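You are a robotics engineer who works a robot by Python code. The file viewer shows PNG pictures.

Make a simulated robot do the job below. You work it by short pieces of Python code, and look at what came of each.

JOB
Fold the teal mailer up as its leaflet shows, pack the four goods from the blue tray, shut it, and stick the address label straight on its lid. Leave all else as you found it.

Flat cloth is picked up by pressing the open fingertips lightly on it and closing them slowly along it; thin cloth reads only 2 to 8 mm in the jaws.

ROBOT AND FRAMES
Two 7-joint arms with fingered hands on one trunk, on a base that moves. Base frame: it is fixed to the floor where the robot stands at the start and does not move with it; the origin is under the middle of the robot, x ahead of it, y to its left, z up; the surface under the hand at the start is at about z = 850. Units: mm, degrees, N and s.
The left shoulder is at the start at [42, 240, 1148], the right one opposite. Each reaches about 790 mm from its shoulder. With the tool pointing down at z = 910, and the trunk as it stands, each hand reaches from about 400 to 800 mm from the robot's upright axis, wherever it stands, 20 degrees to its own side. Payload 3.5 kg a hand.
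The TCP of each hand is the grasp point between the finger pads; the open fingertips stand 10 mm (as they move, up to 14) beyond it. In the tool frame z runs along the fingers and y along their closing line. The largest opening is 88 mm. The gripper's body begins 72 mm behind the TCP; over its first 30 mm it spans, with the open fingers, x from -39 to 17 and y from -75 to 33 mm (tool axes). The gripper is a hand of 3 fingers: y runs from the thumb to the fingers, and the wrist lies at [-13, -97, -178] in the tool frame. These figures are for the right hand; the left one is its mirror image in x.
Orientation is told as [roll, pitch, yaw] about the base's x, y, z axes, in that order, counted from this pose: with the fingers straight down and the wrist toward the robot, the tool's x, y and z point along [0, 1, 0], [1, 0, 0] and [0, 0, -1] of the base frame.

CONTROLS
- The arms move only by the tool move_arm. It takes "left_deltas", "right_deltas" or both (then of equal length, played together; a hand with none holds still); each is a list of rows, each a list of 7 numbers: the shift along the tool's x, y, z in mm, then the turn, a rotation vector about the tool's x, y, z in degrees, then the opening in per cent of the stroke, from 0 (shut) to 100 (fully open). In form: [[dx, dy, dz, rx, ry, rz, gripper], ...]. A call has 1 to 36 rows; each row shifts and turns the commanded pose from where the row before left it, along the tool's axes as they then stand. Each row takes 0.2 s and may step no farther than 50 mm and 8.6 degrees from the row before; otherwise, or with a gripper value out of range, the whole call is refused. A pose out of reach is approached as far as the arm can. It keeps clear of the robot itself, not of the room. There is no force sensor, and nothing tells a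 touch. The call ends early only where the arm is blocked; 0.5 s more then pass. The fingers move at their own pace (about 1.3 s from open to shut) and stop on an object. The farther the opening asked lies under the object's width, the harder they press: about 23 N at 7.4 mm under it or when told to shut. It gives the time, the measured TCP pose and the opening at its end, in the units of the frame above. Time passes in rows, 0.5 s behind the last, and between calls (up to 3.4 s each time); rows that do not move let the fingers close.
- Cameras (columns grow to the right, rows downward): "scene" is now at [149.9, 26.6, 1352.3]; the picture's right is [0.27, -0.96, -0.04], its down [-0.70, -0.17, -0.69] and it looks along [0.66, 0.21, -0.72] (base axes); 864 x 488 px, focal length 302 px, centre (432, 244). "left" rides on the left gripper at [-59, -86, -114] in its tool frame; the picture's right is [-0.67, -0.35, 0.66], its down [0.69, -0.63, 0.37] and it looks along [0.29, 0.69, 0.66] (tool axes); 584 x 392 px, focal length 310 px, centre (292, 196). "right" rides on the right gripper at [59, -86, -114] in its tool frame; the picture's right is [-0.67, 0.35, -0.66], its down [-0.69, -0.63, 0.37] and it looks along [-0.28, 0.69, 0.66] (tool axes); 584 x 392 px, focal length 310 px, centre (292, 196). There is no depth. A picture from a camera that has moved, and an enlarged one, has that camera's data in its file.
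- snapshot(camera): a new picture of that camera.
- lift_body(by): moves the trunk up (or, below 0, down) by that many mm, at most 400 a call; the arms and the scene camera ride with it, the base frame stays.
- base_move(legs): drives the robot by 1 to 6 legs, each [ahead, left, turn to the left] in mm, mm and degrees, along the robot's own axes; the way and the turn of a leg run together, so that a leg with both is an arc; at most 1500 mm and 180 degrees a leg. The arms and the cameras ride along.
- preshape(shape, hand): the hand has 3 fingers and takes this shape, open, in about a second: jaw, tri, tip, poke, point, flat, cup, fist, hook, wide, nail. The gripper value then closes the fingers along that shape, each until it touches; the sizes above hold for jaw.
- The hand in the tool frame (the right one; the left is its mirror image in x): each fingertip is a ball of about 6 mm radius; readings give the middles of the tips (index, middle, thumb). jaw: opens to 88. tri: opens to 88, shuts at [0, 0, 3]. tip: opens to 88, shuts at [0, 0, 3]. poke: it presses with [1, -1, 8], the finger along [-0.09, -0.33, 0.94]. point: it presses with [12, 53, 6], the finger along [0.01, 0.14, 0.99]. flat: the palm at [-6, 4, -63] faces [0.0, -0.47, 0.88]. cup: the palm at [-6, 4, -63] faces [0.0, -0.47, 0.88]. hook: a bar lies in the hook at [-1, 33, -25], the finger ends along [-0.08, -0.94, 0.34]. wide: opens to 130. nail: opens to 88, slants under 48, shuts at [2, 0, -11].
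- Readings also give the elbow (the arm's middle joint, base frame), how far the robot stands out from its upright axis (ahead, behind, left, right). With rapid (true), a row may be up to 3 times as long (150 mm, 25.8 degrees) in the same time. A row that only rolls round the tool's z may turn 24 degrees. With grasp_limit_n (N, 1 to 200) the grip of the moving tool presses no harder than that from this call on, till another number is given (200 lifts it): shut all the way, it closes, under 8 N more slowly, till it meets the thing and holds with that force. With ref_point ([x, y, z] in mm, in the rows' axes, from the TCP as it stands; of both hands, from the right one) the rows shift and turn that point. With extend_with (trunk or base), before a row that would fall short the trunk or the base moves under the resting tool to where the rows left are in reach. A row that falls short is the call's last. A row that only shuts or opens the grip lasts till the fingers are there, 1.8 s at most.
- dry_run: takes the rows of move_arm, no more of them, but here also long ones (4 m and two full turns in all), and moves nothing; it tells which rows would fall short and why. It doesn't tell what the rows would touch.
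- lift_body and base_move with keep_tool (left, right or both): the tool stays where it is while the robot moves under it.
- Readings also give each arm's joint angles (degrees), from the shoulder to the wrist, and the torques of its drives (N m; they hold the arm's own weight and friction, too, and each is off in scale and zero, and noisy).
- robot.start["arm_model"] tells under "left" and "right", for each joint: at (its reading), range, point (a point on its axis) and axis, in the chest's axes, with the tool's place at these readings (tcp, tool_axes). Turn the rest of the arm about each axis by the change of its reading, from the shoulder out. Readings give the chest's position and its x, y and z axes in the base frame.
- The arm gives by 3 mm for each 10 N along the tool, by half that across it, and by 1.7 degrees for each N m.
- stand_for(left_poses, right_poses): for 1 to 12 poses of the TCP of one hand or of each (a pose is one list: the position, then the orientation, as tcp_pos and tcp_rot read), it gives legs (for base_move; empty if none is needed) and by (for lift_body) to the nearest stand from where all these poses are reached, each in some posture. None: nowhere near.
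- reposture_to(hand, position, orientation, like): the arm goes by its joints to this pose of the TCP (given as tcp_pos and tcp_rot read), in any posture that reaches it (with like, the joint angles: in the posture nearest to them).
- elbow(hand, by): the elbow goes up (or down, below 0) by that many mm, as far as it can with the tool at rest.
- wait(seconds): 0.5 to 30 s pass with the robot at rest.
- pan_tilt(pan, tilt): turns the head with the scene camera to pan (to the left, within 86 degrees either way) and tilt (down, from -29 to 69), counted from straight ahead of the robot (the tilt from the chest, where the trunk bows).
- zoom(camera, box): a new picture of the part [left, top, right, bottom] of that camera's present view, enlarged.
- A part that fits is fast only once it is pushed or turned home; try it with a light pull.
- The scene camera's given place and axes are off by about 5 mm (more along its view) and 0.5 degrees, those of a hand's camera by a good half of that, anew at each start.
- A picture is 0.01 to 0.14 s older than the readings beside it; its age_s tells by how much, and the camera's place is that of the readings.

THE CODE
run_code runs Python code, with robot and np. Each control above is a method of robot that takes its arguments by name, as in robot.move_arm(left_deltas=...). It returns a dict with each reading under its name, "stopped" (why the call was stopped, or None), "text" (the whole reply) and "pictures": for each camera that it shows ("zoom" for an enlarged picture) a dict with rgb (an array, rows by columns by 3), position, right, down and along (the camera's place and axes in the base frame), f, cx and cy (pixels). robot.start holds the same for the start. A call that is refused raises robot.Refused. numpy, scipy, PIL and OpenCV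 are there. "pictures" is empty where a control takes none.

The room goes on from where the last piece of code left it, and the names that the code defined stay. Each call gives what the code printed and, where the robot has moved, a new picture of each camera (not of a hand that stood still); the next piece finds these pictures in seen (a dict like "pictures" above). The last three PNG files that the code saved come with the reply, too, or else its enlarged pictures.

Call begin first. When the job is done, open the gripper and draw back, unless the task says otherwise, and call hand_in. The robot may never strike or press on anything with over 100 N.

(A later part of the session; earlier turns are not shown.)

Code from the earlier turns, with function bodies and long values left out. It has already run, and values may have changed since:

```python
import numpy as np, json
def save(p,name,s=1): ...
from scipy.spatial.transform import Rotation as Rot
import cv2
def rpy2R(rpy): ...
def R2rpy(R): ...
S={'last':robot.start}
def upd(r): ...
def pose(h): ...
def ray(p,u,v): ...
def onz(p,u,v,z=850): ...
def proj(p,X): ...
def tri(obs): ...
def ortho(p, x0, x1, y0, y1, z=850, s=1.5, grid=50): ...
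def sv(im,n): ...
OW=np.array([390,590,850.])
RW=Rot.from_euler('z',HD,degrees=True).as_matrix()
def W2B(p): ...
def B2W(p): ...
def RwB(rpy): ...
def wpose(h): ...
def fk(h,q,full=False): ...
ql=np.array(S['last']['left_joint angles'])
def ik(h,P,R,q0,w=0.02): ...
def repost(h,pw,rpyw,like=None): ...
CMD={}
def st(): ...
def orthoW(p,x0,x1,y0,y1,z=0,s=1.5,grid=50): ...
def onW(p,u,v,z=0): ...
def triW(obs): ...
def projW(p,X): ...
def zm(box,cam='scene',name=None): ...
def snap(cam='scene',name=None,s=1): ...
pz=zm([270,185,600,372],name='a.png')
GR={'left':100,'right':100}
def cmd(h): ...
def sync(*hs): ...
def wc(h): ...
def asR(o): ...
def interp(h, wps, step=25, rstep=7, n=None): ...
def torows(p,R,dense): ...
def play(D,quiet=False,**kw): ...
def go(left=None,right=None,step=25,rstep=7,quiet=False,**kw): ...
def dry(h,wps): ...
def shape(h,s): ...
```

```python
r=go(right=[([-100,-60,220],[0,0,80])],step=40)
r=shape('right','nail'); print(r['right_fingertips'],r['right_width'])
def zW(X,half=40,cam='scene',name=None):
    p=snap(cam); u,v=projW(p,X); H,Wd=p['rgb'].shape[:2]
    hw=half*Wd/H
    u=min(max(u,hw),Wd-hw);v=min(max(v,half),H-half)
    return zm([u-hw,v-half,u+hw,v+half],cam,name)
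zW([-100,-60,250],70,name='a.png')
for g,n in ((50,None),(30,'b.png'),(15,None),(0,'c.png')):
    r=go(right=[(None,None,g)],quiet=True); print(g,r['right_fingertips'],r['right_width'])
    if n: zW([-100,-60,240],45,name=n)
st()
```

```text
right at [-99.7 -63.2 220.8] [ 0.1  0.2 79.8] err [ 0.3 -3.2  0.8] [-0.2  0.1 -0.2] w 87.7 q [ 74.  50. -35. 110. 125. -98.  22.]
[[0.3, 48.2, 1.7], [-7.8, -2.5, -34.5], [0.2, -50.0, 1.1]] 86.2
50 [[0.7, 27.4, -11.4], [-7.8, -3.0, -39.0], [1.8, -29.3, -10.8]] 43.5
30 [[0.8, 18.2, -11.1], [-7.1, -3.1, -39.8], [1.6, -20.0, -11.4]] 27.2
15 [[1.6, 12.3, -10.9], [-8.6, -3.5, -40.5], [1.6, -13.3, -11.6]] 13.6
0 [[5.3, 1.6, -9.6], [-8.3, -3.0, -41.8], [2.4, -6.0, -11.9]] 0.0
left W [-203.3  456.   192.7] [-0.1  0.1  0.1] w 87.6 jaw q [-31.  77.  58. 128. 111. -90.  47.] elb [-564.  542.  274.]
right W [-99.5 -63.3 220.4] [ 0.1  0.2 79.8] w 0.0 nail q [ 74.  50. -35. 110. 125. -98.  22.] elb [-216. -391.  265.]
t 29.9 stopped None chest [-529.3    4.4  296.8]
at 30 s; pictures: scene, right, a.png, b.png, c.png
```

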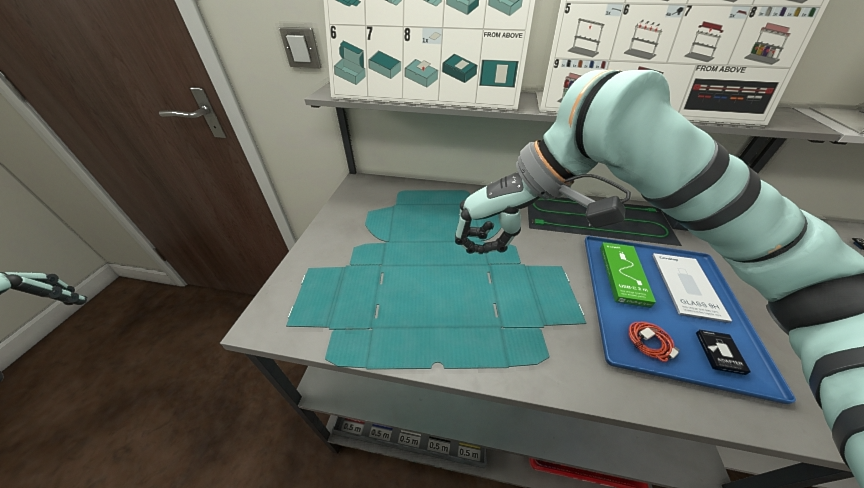

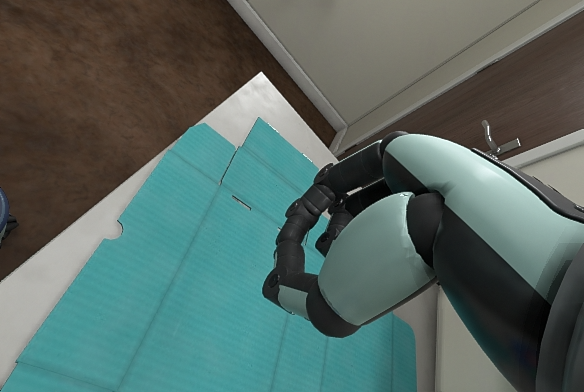

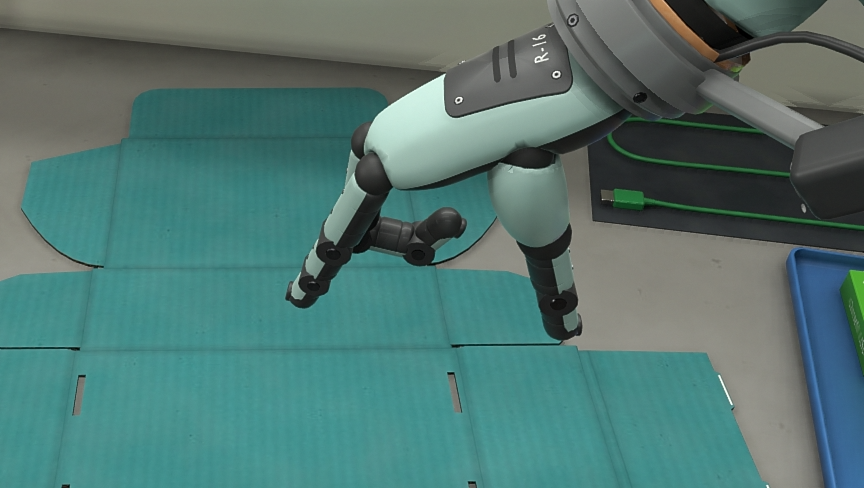

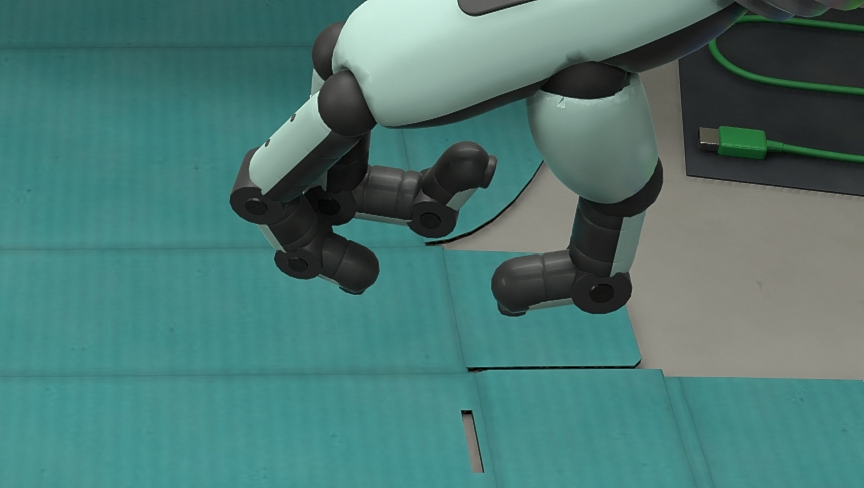

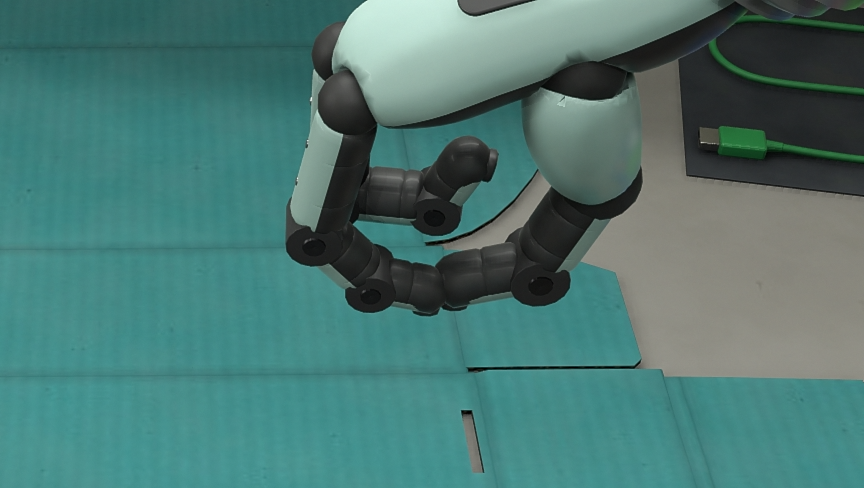

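```python
r=go(right=[(None,None,50)],quiet=True)
print(dry('right',[([-135,-70,120],[0,0,0]),([-135,-70,10],None),([-20,-70,70],None)]))
print(dry('left',[([-100,250,200],[0,0,-40]),([20,50,100],[0,0,-80]),([20,50,10],None)]))
r=go(right=[([-140,-150,180],[0,0,20])],step=40)
r=go(left=[([-100,250,200],[0,0,-40]),([20,50,100],[0,0,-80]),([20,50,40],None)],step=40)
st()
```

```text
every row is in reach
right fingertips at the last pose, as now bent (base frame): [[423.0, 526.0, 931.0], [397.0, 507.0, 960.0], [370.0, 506.0, 931.0]]
every row is in reach
left fingertips at the last pose, as now bent (base frame): [[410.0, 599.0, 859.0], [423.0, 606.0, 858.0], [363.0, 687.0, 860.0]]
right at [-138.8 -150.3  179.5] [ 0.3  0.  19.7] err [ 1.2 -0.3 -0.5] [ 0.3  0.1 -0.3] w 43.0 q [ 70.  73. -43. 140.  98. -99.  94.]
left at [18.6 50.8 42.3] [  0.    0.2 -79.9] err [-1.4  0.8  2.3] [0.2 0.  0.1] w 87.5 q [ 61.  26. -31.  75. 101. -94. -11.]
left W [18.6 50.8 42.3] [  0.    0.2 -79.9] w 87.5 jaw q [ 61.  26. -31.  75. 101. -94. -11.] elb [-219.  306.  156.]
right W [-138.3 -152.4  178.1] [ 0.2  0.1 19.9] w 43.0 nail q [ 70.  73. -43. 141.  98. -99.  94.] elb [-288. -470.  311.]
t 37.8 stopped None chest [-528.4    3.1  297.5]
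at 38 s; pictures: scene, right, left
```

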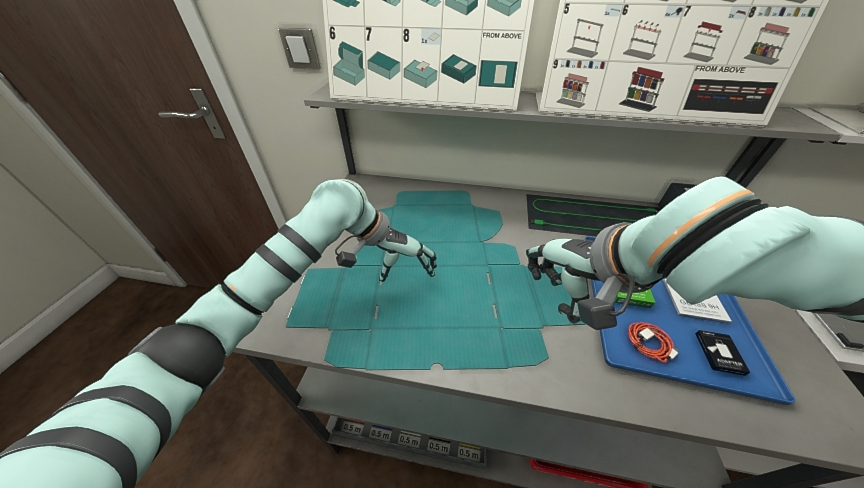

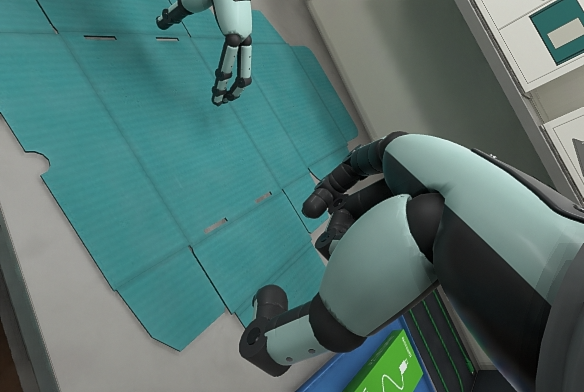

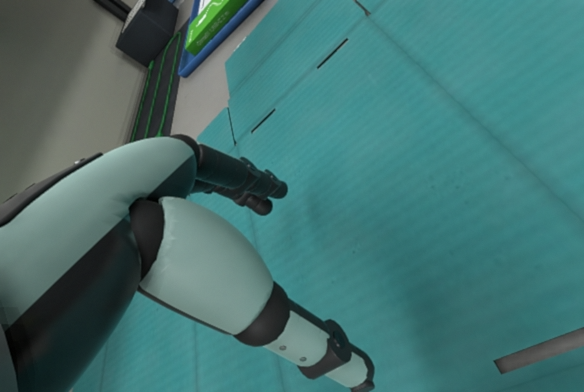

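```python
def tips(h):
    p,R=pose(h); return np.array([B2W(p+R@np.array(t)) for t in S['last'][h+'_fingertips']])
def rep(h):
    r=S['last'];p,a=wpose(h)
    print('cmd',wc(h)[0],'at',p,a,'tips',np.array(r[h+'_fingertips']).ravel(),'tz',tips(h)[:,2],'tq',np.array(r[h+'_joint torques']))
for z in (20,16,14,12,10,8,6):
    go(left=[([20,50,z],None)],quiet=True); rep('left')
```

```text
cmd [20. 50. 20.] at [19.3 51.1 22.3] [ -0.1   0.2 -79.9] tips [ -5.7  49.    2.1   8.8  49.9   2.3  -0.3 -50.    0.9] tz [20.  19.8 21.6] tq [12.6  2.7  4.5  5.2  0.3  0.4  0. ]
cmd [20. 50. 16.] at [17.3 50.2 17.2] [ -0.1   0.2 -79.9] tips [ -5.7  49.    2.1   8.8  49.9   2.3  -0.3 -50.    0.9] tz [14.9 14.7 16.5] tq [12.7  2.2  4.5  4.6  0.3  0.4 -0.1]
cmd [20. 50. 14.] at [17.2 49.8 15.5] [ -0.1   0.3 -79.9] tips [ -5.7  49.    2.1   8.8  49.9   2.3  -0.3 -50.    0.9] tz [13.2 12.9 14.9] tq [13.5  2.1  4.6  4.9  0.4  0.3 -0. ]
cmd [20. 50. 12.] at [18.8 50.4 13.4] [ -0.1   0.3 -79.9] tips [ -5.7  49.    2.1   8.8  49.9   2.3  -0.3 -50.    0.9] tz [11.1 10.8 12.8] tq [12.7  2.4  4.8  5.   0.4  0.4 -0.1]
cmd [20. 50. 10.] at [19.  51.2 11.6] [  0.    0.1 -79.9] tips [ -5.7  49.    2.1   8.8  49.9   2.3  -0.3 -50.    0.9] tz [ 9.4  9.2 10.8] tq [11.3  1.9  3.7  3.8 -0.  -0.  -0. ]
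cmd [20. 50.  8.] at [18.7 51.6 12.1] [  0.1  -0.4 -79.8] tips [ -5.7  49.    2.1   8.8  49.9   2.3  -0.3 -50.    0.9] tz [10.3 10.2 10.9] tq [11.   1.8  2.6  3.5 -0.3 -0.3 -0.1]
cmd [20. 50.  6.] at [18.9 51.4 12.1] [ -0.   -0.6 -79.9] tips [ -5.7  49.    2.1   8.8  49.9   2.3  -0.3 -50.    0.9] tz [10.5 10.3 10.7] tq [ 8.7  2.   1.7  2.7 -0.7 -0.8 -0.1]
at 42 s; pictures: scene, left
```

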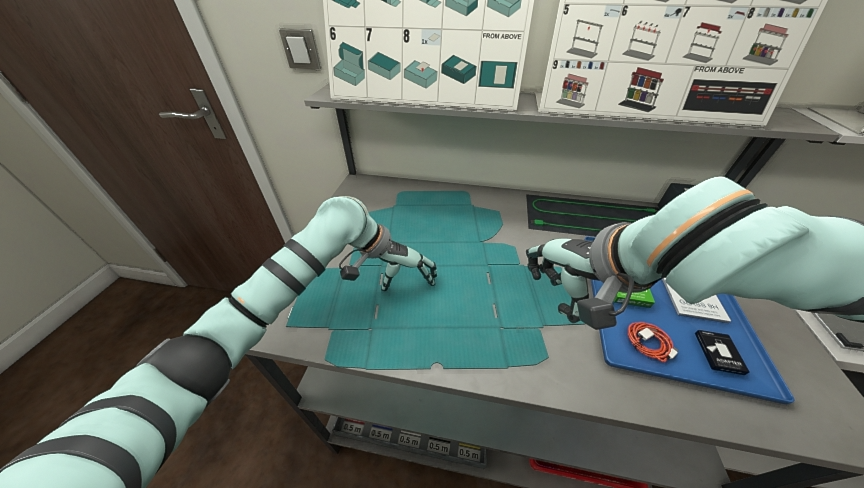

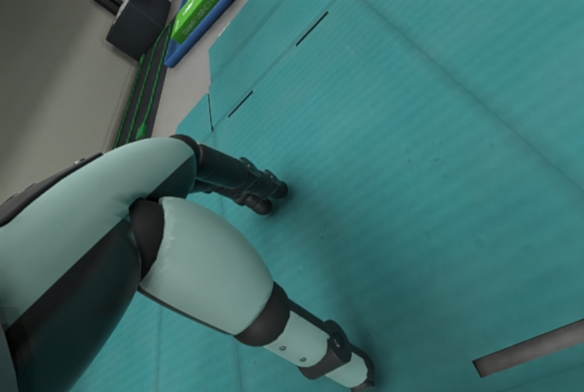

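```python
r=go(right=[([-143,-70,60],[0,0,0]),([-143,-70,15],None)],step=30)
rep('right'); print(tips('right'))
pr=snap('right'); sv(orthoW(pr,-220,-60,-180,60,z=3,s=3,grid=20),'a.png')
zW([-160,-70,5],35,name='b.png')
```

```text
right at [-142.2  -72.    15.2] [ 0.1  0.2 -0.1] err [ 0.8 -2.   0.2] [ 0.1  0.2 -0.1] w 43.0 q [  67.   44.  -74.  131.   70. -119.  137.]
cmd [-143.  -70.   15.] at [-142.2  -72.    15.2] [ 0.1  0.2 -0.1] tips [  0.3  28.4 -11.4  -8.2  -3.2 -40.8   0.6 -28.5 -11.1] tz [26.5 56.  26.4] tq [12.3  4.4  5.5  1.8 -0.5 -0.2 -0.2]
[[-113.7  -71.8   26.5]
 [-145.2  -80.3   56. ]
 [-170.6  -71.4   26.4]]
at 44 s; pictures: scene, right, a.png, b.png
```

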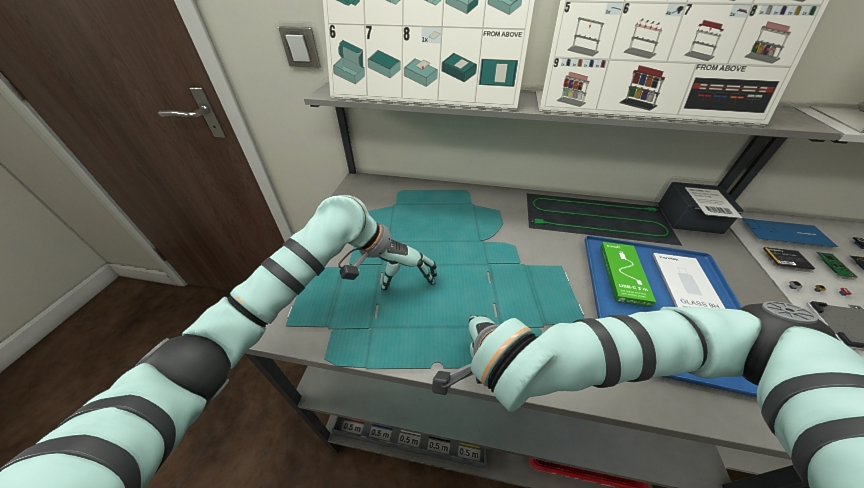

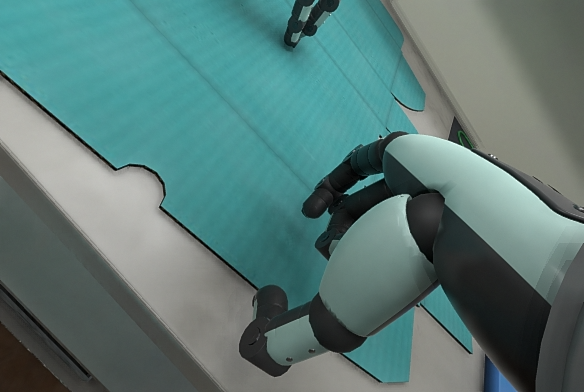

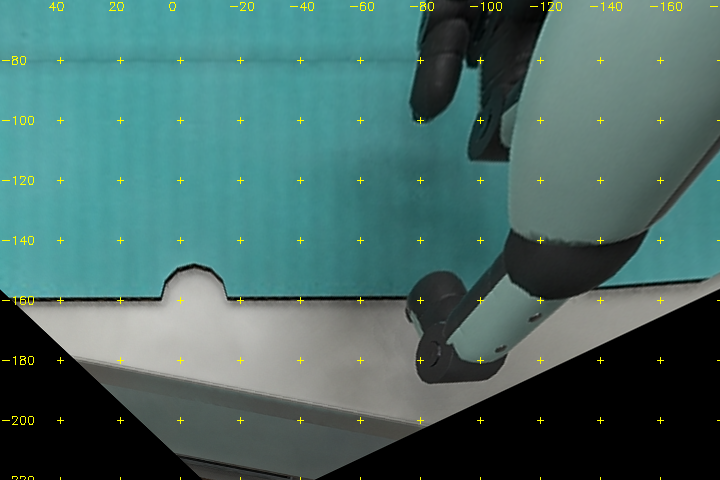

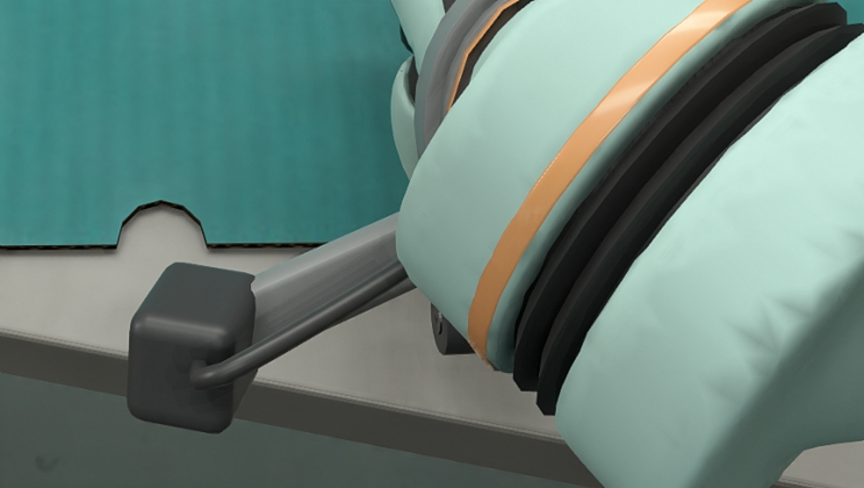

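```python
go(right=[([-143,-70,4],[0,-2.5,0])],quiet=True); rep('right')
for z in (2,0,-1,-2,-3):
    go(right=[([-143,-70,z],None)],quiet=True); rep('right')
zm([200,250,340,392],'right','a.png')
```

```text
cmd [-143.  -70.    4.] at [-142.9  -71.7    4.3] [ 0.1 -2.3 -0.1] tips [  0.3  28.4 -11.4  -8.2  -3.2 -40.8   0.6 -28.5 -11.1] tz [16.8 44.9 14.2] tq [12.8  3.7  5.4  1.5 -0.4 -0.3 -0.1]
cmd [-143.  -70.    2.] at [-141.8  -71.6    3.4] [ 0.1 -2.3 -0.1] tips [  0.3  28.4 -11.4  -8.2  -3.2 -40.8   0.6 -28.5 -11.1] tz [15.9 44.  13.3] tq [12.2  3.5  5.4  1.2 -0.5 -0.2 -0.1]
cmd [-143.  -70.    0.] at [-143.9  -72.2    1.4] [ 0.1 -2.3 -0.1] tips [  0.3  28.4 -11.4  -8.2  -3.2 -40.8   0.6 -28.5 -11.1] tz [13.9 42.  11.3] tq [12.2  3.8  5.5  1.8 -0.5 -0.3 -0.1]
cmd [-143.  -70.   -1.] at [-143.   -72.2   -0.3] [ 0.1 -2.3 -0.1] tips [  0.3  28.4 -11.4  -8.2  -3.2 -40.8   0.6 -28.5 -11.1] tz [12.2 40.3  9.6] tq [12.   4.5  5.2  1.7 -0.5 -0.3 -0.1]
cmd [-143.  -70.   -2.] at [-143.   -71.    -0.6] [ 0.1 -2.3 -0.1] tips [  0.3  28.4 -11.4  -8.2  -3.2 -40.8   0.6 -28.5 -11.1] tz [11.9 40.   9.3] tq [12.2  3.5  5.7  1.9 -0.5 -0.3 -0.1]
cmd [-143.  -70.   -3.] at [-143.2  -71.2   -3. ] [ 0.2 -2.3 -0.1] tips [  0.3  28.4 -11.4  -8.2  -3.2 -40.8   0.6 -28.5 -11.1] tz [ 9.5 37.6  6.9] tq [11.7  3.9  5.   1.7 -0.1 -0.2 -0.1]
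at 48 s; pictures: scene, right, a.png
```

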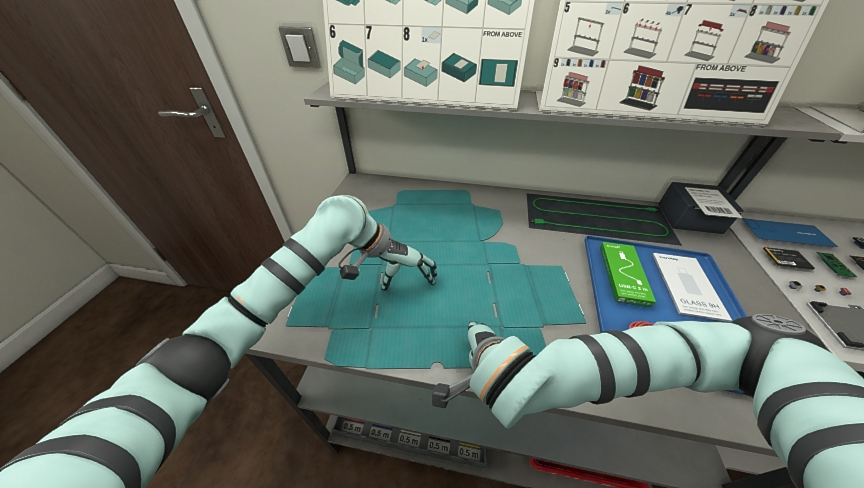

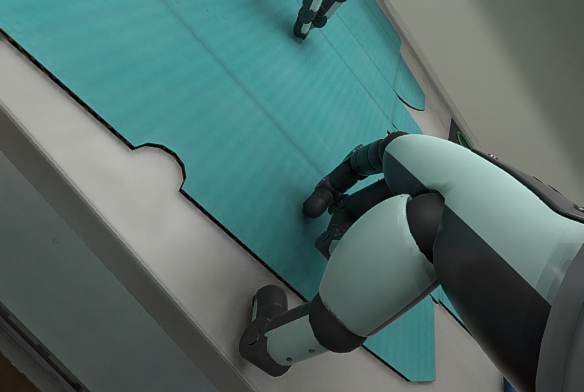

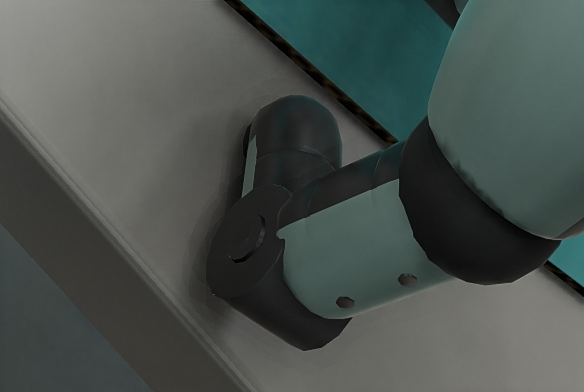

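```python
go(right=[([-143,-70,-3.5],None)],quiet=True); rep('right')
for i,u in enumerate((-139,-136,-133)):
    go(right=[([u,-70,-3.5],None)],quiet=True); rep('right')
    zm([190,240,350,392],'right','abc'[i]+'.png')
```

```text
cmd [-143.   -70.    -3.5] at [-143.3  -71.2   -3. ] [ 0.2 -2.5 -0.1] tips [  0.3  28.4 -11.4  -8.2  -3.2 -40.8   0.6 -28.5 -11.1] tz [ 9.6 37.6  6.8] tq [11.8  4.1  4.9  1.7 -0.2 -0.1 -0.1]
cmd [-139.   -70.    -3.5] at [-139.1  -73.    -3.4] [ 0.1 -2.5 -0.1] tips [  0.   27.2 -10.8  -8.2  -3.2 -40.8   0.6 -28.5 -11.1] tz [ 8.6 37.2  6.4] tq [12.6  4.5  5.4  1.5 -0.3 -0.2 -0.1]
cmd [-136.   -70.    -3.5] at [-136.5  -71.4   -3.1] [ 0.2 -2.5 -0.1] tips [  0.   27.2 -10.8  -8.2  -3.2 -40.8   0.6 -28.5 -11.1] tz [ 8.9 37.5  6.7] tq [11.9  4.8  5.1  1.5 -0.3 -0.3 -0.1]
cmd [-133.   -70.    -3.5] at [-133.4  -71.5   -0.4] [ 0.2 -2.4  0. ] tips [  0.   27.2 -10.8  -8.2  -3.2 -40.8   0.6 -28.5 -11.1] tz [11.5 40.2  9.5] tq [11.5  4.5  5.   0.7 -0.3 -0.1 -0.1]
at 50 s; pictures: scene, right, a.png, b.png, c.png
```

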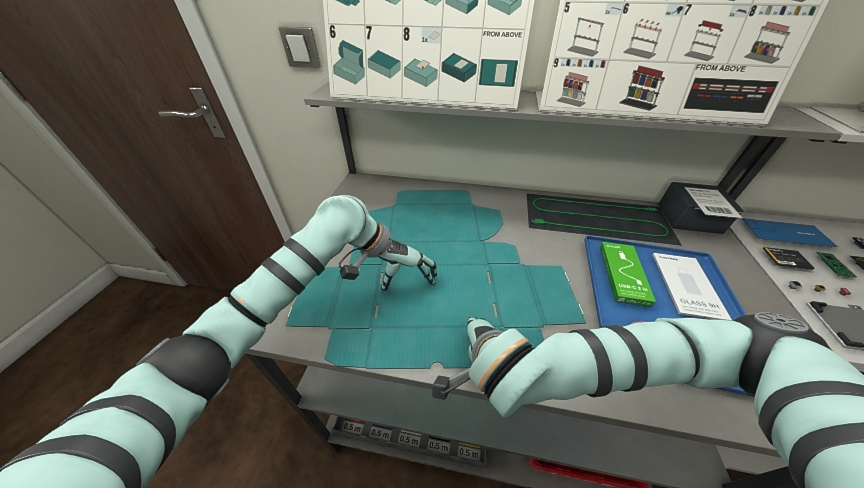

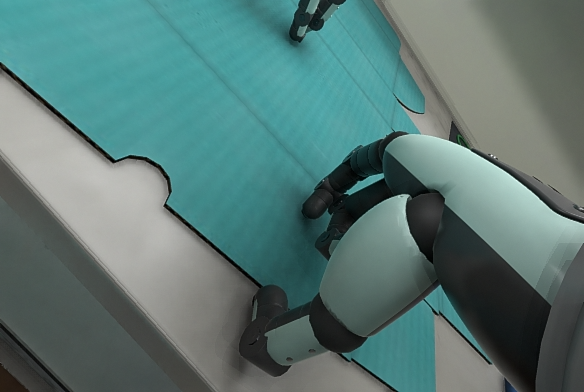

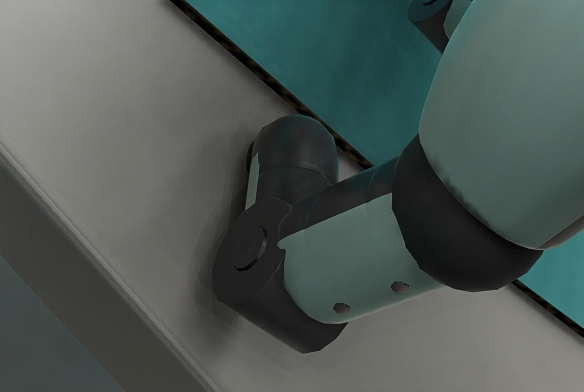

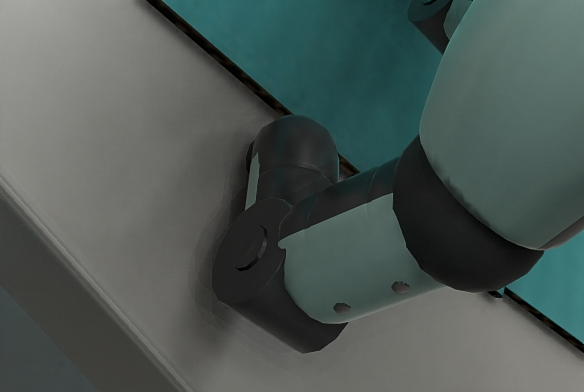

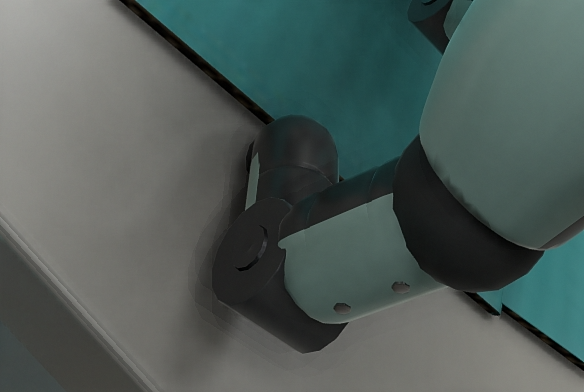

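```python
for i,(u,z) in enumerate(((-133,0),(-132,5))):
    go(right=[([u,-70,z],None)],quiet=True,step=2); rep('right')
    zm([190,240,350,392],'right','abc'[i]+'.png')
pl=snap('left'); print(projW(pl,[-158,-70,3]))
```

```text
cmd [-133.  -70.    0.] at [-133.9  -71.8   -1.3] [ 0.1 -2.2 -0.1] tips [  0.3  28.8  -9.9  -8.2  -3.2 -40.8   0.6 -28.5 -11.1] tz [ 9.7 39.3  8.7] tq [12.8  4.2  5.4  1.6 -0.4 -0.2 -0.1]
cmd [-132.  -70.    5.] at [-130.5  -70.5    5.8] [ 0.1 -2.2 -0.1] tips [  0.3  27.9 -10.4  -8.2  -3.2 -40.8   0.6 -28.5 -11.1] tz [17.3 46.4 15.8] tq [12.5  3.7  5.7  1.4 -0.4 -0.2 -0.1]
[ 503.2 -100.8]
at 51 s; pictures: scene, right, a.png, b.png
```

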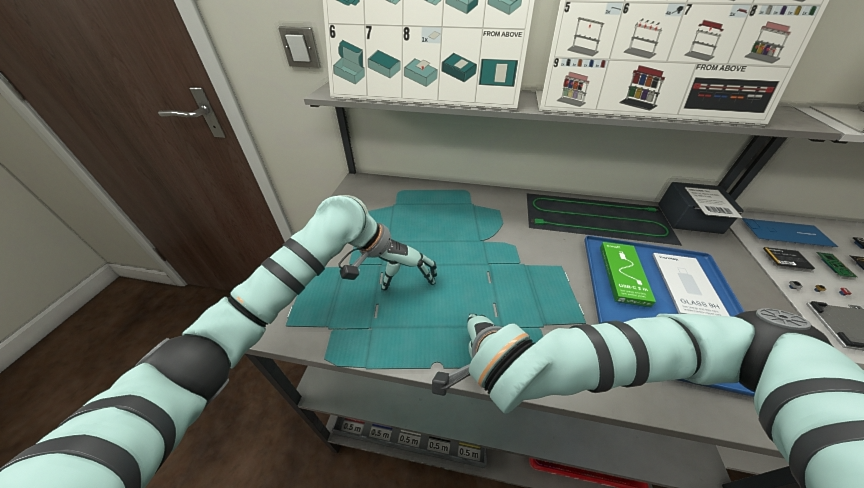

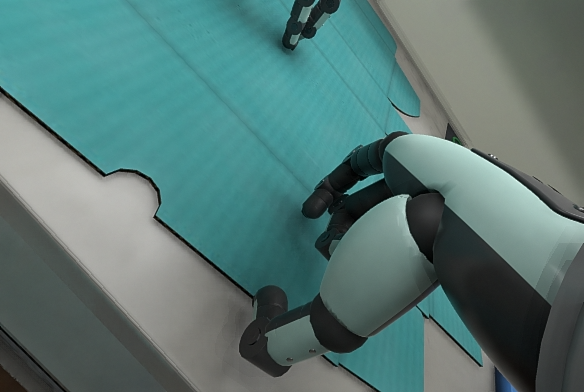

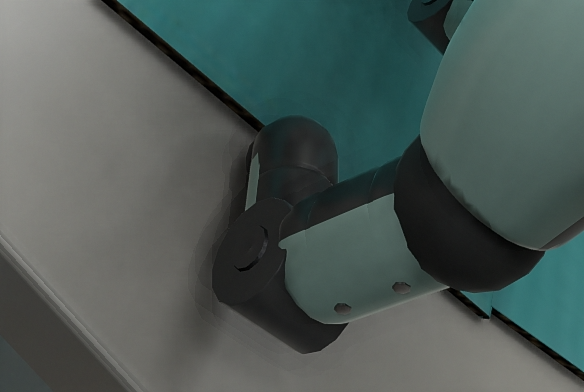

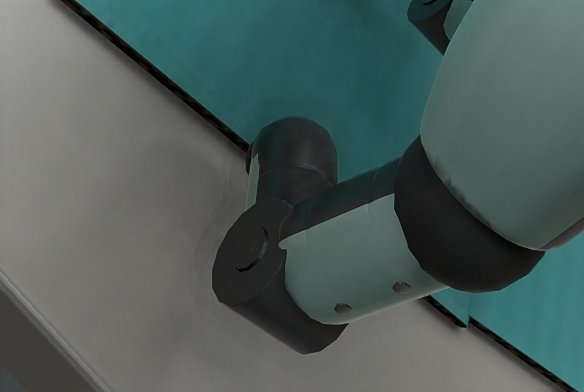

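```python
go(right=[([-140,-70,80],[0,0,0])],quiet=True)
cam=B2W(seen['scene']['position']);P=np.array([-140,-120,280.])
d=cam-P;d/=np.linalg.norm(d)
def frame(x=None,y=None,z=None):
    n=lambda a:np.asarray(a,float)/np.linalg.norm(a)
    if x is not None and y is not None: x=n(x);y=n(y-x*(x@np.asarray(y,float)));z=np.cross(x,y)
    elif z is not None and y is not None: z=n(z);y=n(y-z*(z@np.asarray(y,float)));x=np.cross(y,z)
    else: z=n(z);x=n(x-z*(z@np.asarray(x,float)));y=np.cross(z,x)
    return np.array([x,y,z]).T
Rv=frame(x=d,y=np.array([0.3,1,0.5]));print(R2rpy(Rv))
print(dry('right',[([-130,-130,200],[0,0,50]),(P,Rv)]))
```

```text
[ 40.1 -11.6  53.9]
every row is in reach
right fingertips at the last pose, as now bent (base frame): [[317.0, 450.0, 1144.0], [332.0, 410.0, 1155.0], [302.0, 396.0, 1133.0]]
at 53 s; pictures: scene, right
```

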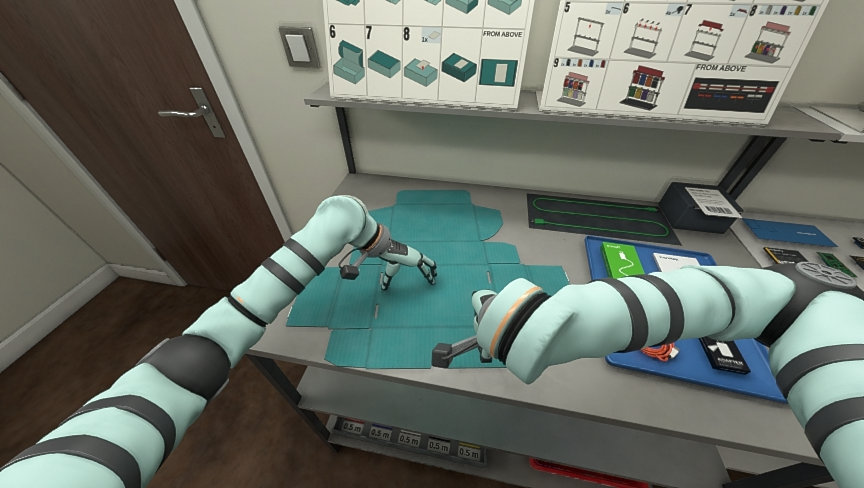

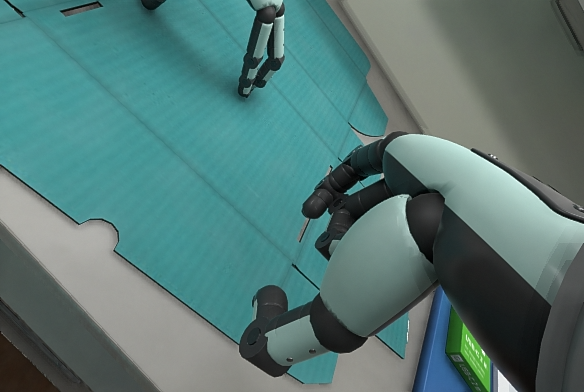

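```python
go(right=[([-130,-130,200],[0,0,50]),(P,Rv)],step=40)
def toolview(h,p,y0=-70,y1=70,z0=-60,z1=20,s=6,x=0):
    pp,R=pose(h)
    Y,Z=np.meshgrid(np.arange(y1,y0,-1/s),np.arange(z0,z1,1/s))
    Pn=pp+np.stack([np.full_like(Y,x),Y,Z],-1)@R.T
    uv=proj(p,Pn).astype(np.float32)
    im=cv2.remap(np.asarray(p['rgb']).astype(np.uint8),uv[...,0]-0.5,uv[...,1]-0.5,cv2.INTER_CUBIC)
    im=(255*(im/255.)**0.65).astype(np.uint8)
    for y in range(int(y0),int(y1)+1,10):
        for z in range(int(z0),int(z1)+1,10):
            cv2.drawMarker(im,(int((y1-y)*s),int((z-z0)*s)),(255,255,0) if (y or z) else (255,0,0),cv2.MARKER_CROSS,5,1)
    return im
ims=[]
for g in (70,56,50,35,20,8):
    go(right=[(None,None,g)],quiet=True)
    p=zW(P+Rv@[0,0,-20],45); im=toolview('right',p,z0=-50,s=5)
    cv2.putText(im,str(g)+' '+str(S['last']['right_width']),(5,20),0,0.6,(255,255,255),2);ims.append(im);print(g,S['last']['right_fingertips'])
sv(np.vstack([np.hstack(ims[i:i+2]) for i in (0,2,4)]),'a.png')
```

```text
right at [-139.4 -122.4  279.1] [ 40.5 -11.4  53.8] err [ 0.6 -2.4 -0.9] [ 0.1  0.4 -0. ] w 42.7 q [ 56.  64. -19. 111. 146. -82.  34.]
70 [[0.5, 36.1, -1.7], [-8.2, -3.2, -40.8], [0.8, -37.9, -2.8]]
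56 [[-0.7, 29.8, -9.7], [-8.2, -3.2, -40.8], [-0.2, -32.5, -9.8]]
50 [[0.3, 26.7, -10.8], [-6.9, -2.8, -39.3], [0.6, -26.5, -10.3]]
35 [[1.3, 20.3, -11.3], [-7.8, -2.5, -39.6], [1.2, -22.8, -11.6]]
20 [[2.0, 12.1, -10.8], [-8.0, -3.6, -39.5], [2.0, -15.0, -12.0]]
8 [[3.2, 9.3, -11.7], [-6.6, -2.6, -38.7], [1.7, -9.4, -11.7]]
at 63 s; pictures: scene, right, a.png
```

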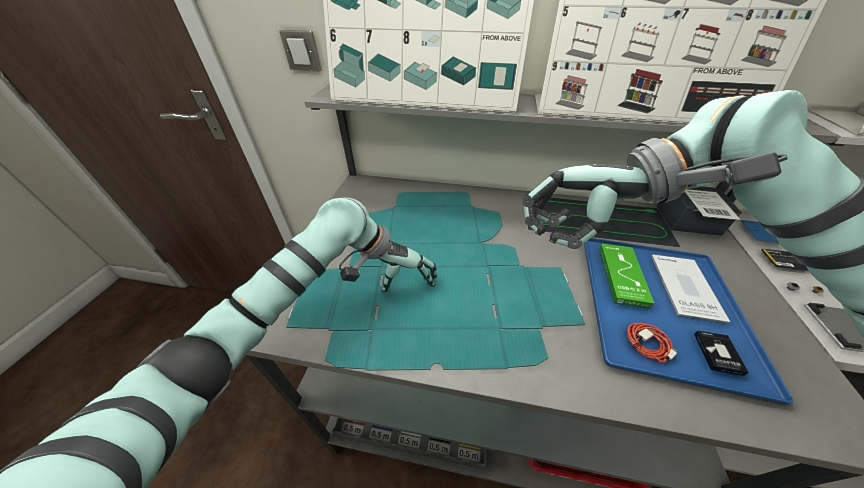

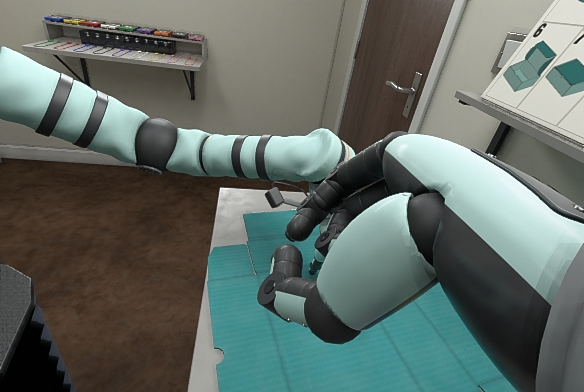

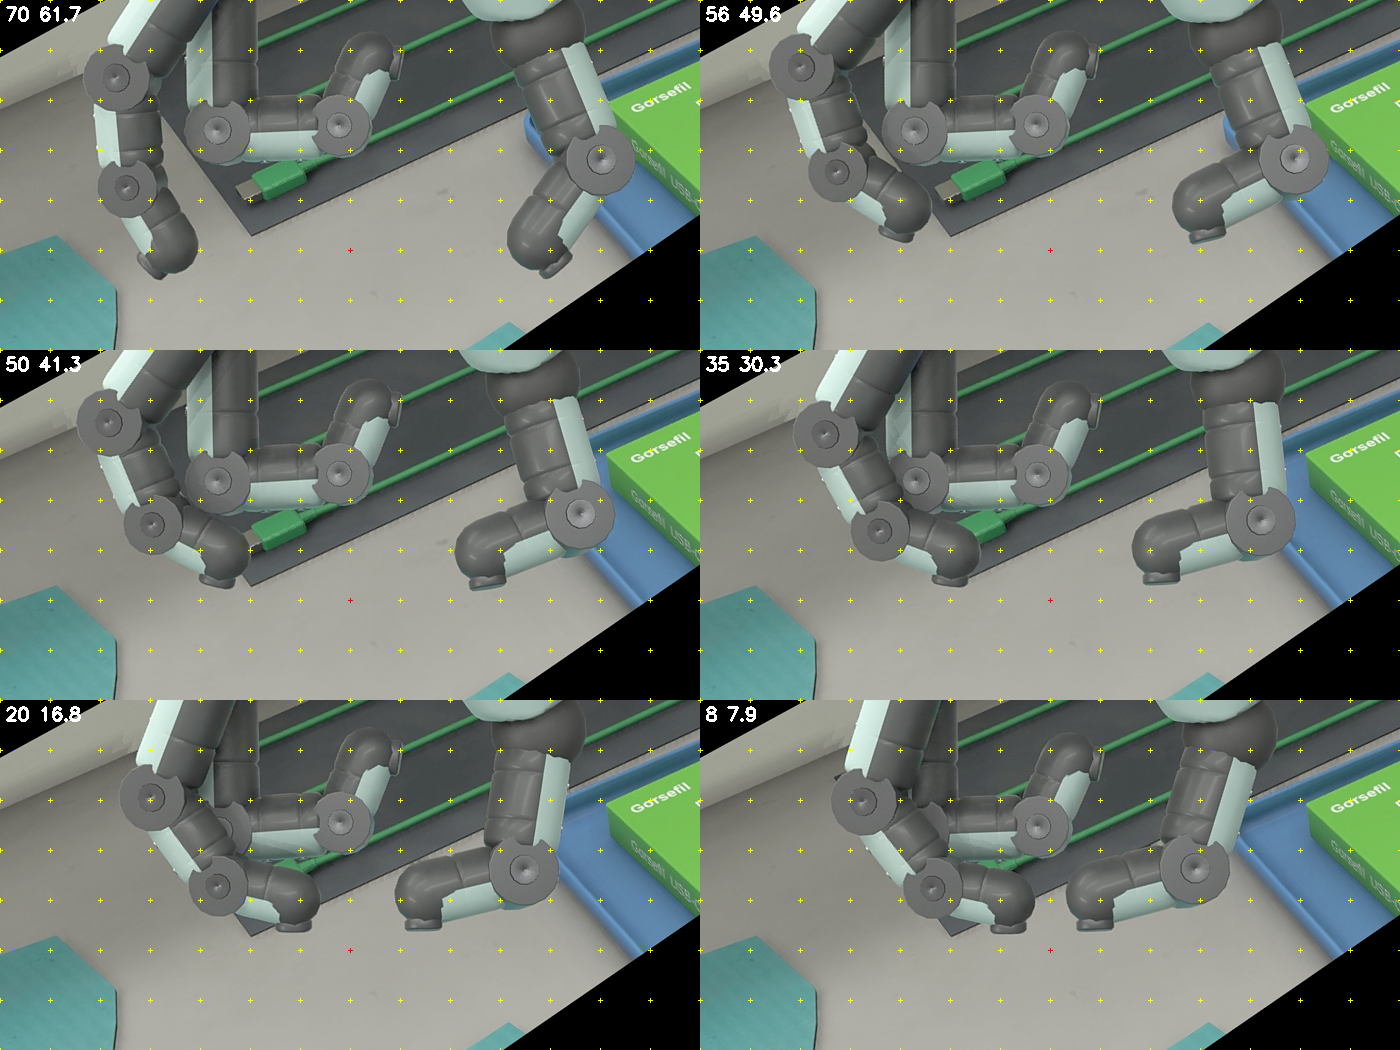

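```python
go(right=[([-130,-130,200],[0,0,50],35),([-148,-70,60],[0,-3,0]),([-148,-70,5],None)],step=40)
go(right=[([-148,-70,-2],None)],step=3,quiet=True);rep('right')
go(right=[([-148,-70,-5],None)],step=3,quiet=True);rep('right')
ims=[]
for u,z in ((-143,-5),(-140,-5),(-138,-5),(-136,-5),(-135,0),(-134,6)):
    go(right=[([u,-70,z],None)],quiet=True,step=1.5); rep('right')
    ims.append(zm([215,225,345,345],'right')['rgb'])
sv(np.vstack([np.hstack(ims[:3]),np.hstack(ims[3:])]).astype(np.uint8),'a.png')
```

```text
right at [-150.   -71.     5.4] [-0.2 -2.6 -0.1] err [-2.  -1.   0.4] [-0.2  0.4 -0.1] w 31.3 q [  63.   43.  -75.  132.   64. -122.  138.]
cmd [-148.  -70.   -2.] at [-148.2  -70.8   -3.2] [-0.2 -2.7 -0. ] tips [  0.8  22.4 -10.2  -6.6  -2.6 -38.7   1.3 -23.2 -12.3] tz [ 8.  35.4  8. ] tq [11.3  4.2  4.7  1.8 -0.2 -0.1 -0.1]
cmd [-148.  -70.   -5.] at [-147.9  -71.9   -3.5] [-0.1 -3.1 -0.1] tips [  1.   20.6 -11.3  -6.6  -2.6 -38.7   1.3 -23.2 -12.3] tz [ 8.9 35.   7.5] tq [ 8.7  4.   3.7  1.8  0.6  0.5 -0.2]
cmd [-143.  -70.   -5.] at [-144.5  -70.1   -2.1] [-0.3 -2.9 -0. ] tips [  0.7  19.8 -11.1  -6.6  -2.6 -38.7   1.3 -23.2 -12.3] tz [10.  36.5  9. ] tq [11.2  4.1  4.6  0.8 -0.1 -0.1 -0.1]
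cmd [-140.  -70.   -5.] at [-140.8  -69.6   -3.3] [-0.1 -2.9  0. ] tips [  1.1  20.3 -10.7  -6.6  -2.6 -38.7   1.3 -23.2 -12.3] tz [ 8.4 35.2  7.8] tq [ 9.7  5.4  4.3  0.6 -0.1 -0.2 -0.2]
cmd [-138.  -70.   -5.] at [-138.7  -70.9   -2.2] [-0.1 -2.9  0. ] tips [  0.7  21.5 -10.8  -6.6  -2.6 -38.7   1.3 -23.2 -12.3] tz [ 9.7 36.3  8.9] tq [11.1  4.9  4.4  0.8 -0.1 -0.2 -0.1]
cmd [-136.  -70.   -5.] at [-136.3  -70.2   -2.3] [-0.1 -3.   0.1] tips [  0.7  21.5 -10.8  -6.6  -2.6 -38.7   0.7 -23.  -10.6] tz [ 9.6 36.2  7.1] tq [10.2  5.6  4.  -0.9 -0.4 -0.6 -0.2]
cmd [-135.  -70.    0.] at [-135.4  -71.1   -0.6] [-0.1 -2.8  0.1] tips [  1.6  23.4  -9.4  -6.6  -2.6 -38.7   1.4 -22.1 -11. ] tz [ 9.9 37.9  9.3] tq [12.3  4.7  5.3  1.6 -0.3 -0.2 -0.1]
cmd [-134.  -70.    6.] at [-133.   -71.9    4.8] [-0.1 -2.7  0.1] tips [  1.3  21.8 -10.5  -6.6  -2.6 -38.7   1.6 -21.3 -12.7] tz [16.3 43.3 16.5] tq [12.9  3.7  5.4  1.6 -0.4 -0.2 -0.1]
at 75 s; pictures: scene, right, a.png
```

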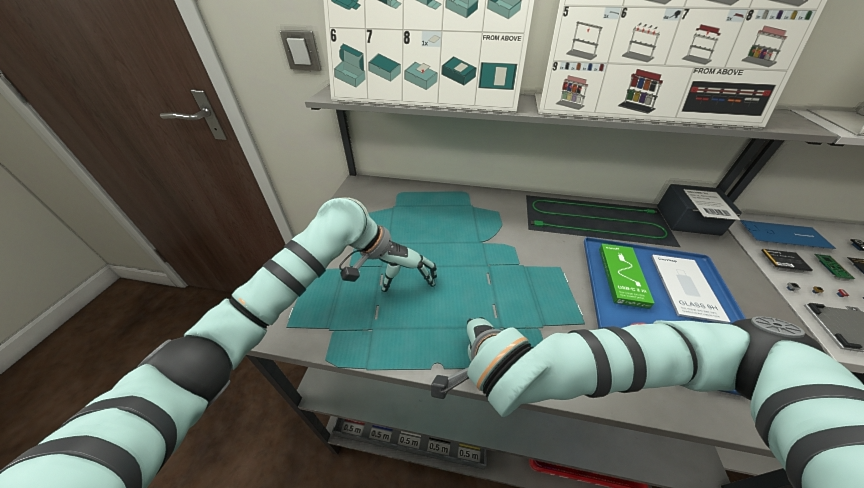

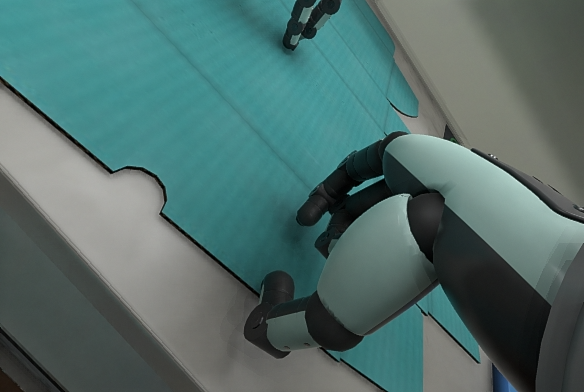

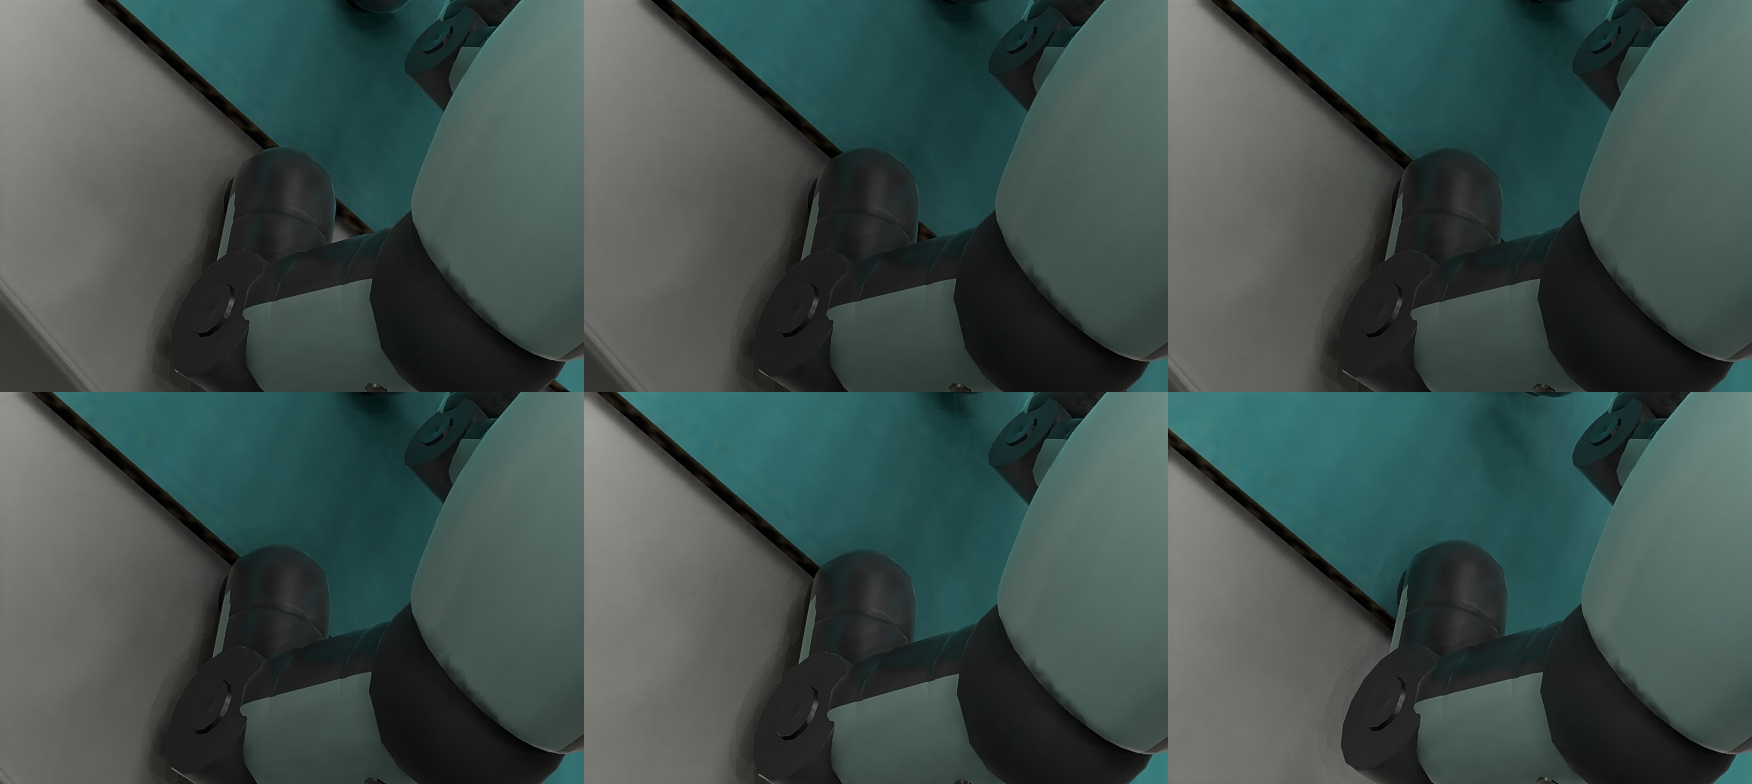

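```python
go(right=[([-140,-70,60],None),([-120,-230,150],[0,0,20],50)],step=40)
go(left=[([20,50,7.5],None)],quiet=True);rep('left')
go(left=[([-10,50,7.5],None)],step=4);rep('left')
pz=zm([250,185,620,410]); sv(orthoW(pz,-260,420,-330,330,z=2,s=1.4),'a.png')
```

```text
right at [-119.6 -228.7  151.3] [ 0.3 -0.1 19.9] err [0.4 1.3 1.3] [ 0.3  0.  -0.1] w 42.5 q [ 56.  89. -40. 136.  90. -75.  71.]
cmd [20.  50.   7.5] at [19.  50.1 12.2] [  0.1  -0.4 -79.9] tips [ -5.7  49.    2.1   9.   48.7   2.8  -0.3 -50.    0.9] tz [10.4  9.8 11. ] tq [10.7  2.1  2.6  3.8 -0.2 -0.4 -0. ]
left at [-10.8  50.3  12.2] [  0.1  -0.5 -79.6] err [-0.8  0.3  4.7] [-0.5 -0.2  0.4] w 87.8 q [ 54.  26. -31.  83.  96. -92. -10.]
cmd [-10.   50.    7.5] at [-10.8  50.3  12.2] [  0.1  -0.5 -79.6] tips [ -5.7  49.    2.1   9.   50.5   3.6  -0.3 -50.    0.9] tz [10.5  9.1 10.9] tq [ 8.7  1.8  1.8  2.8  0.1 -1.1 -0.1]
at 79 s; pictures: scene, right, left, a.png
```

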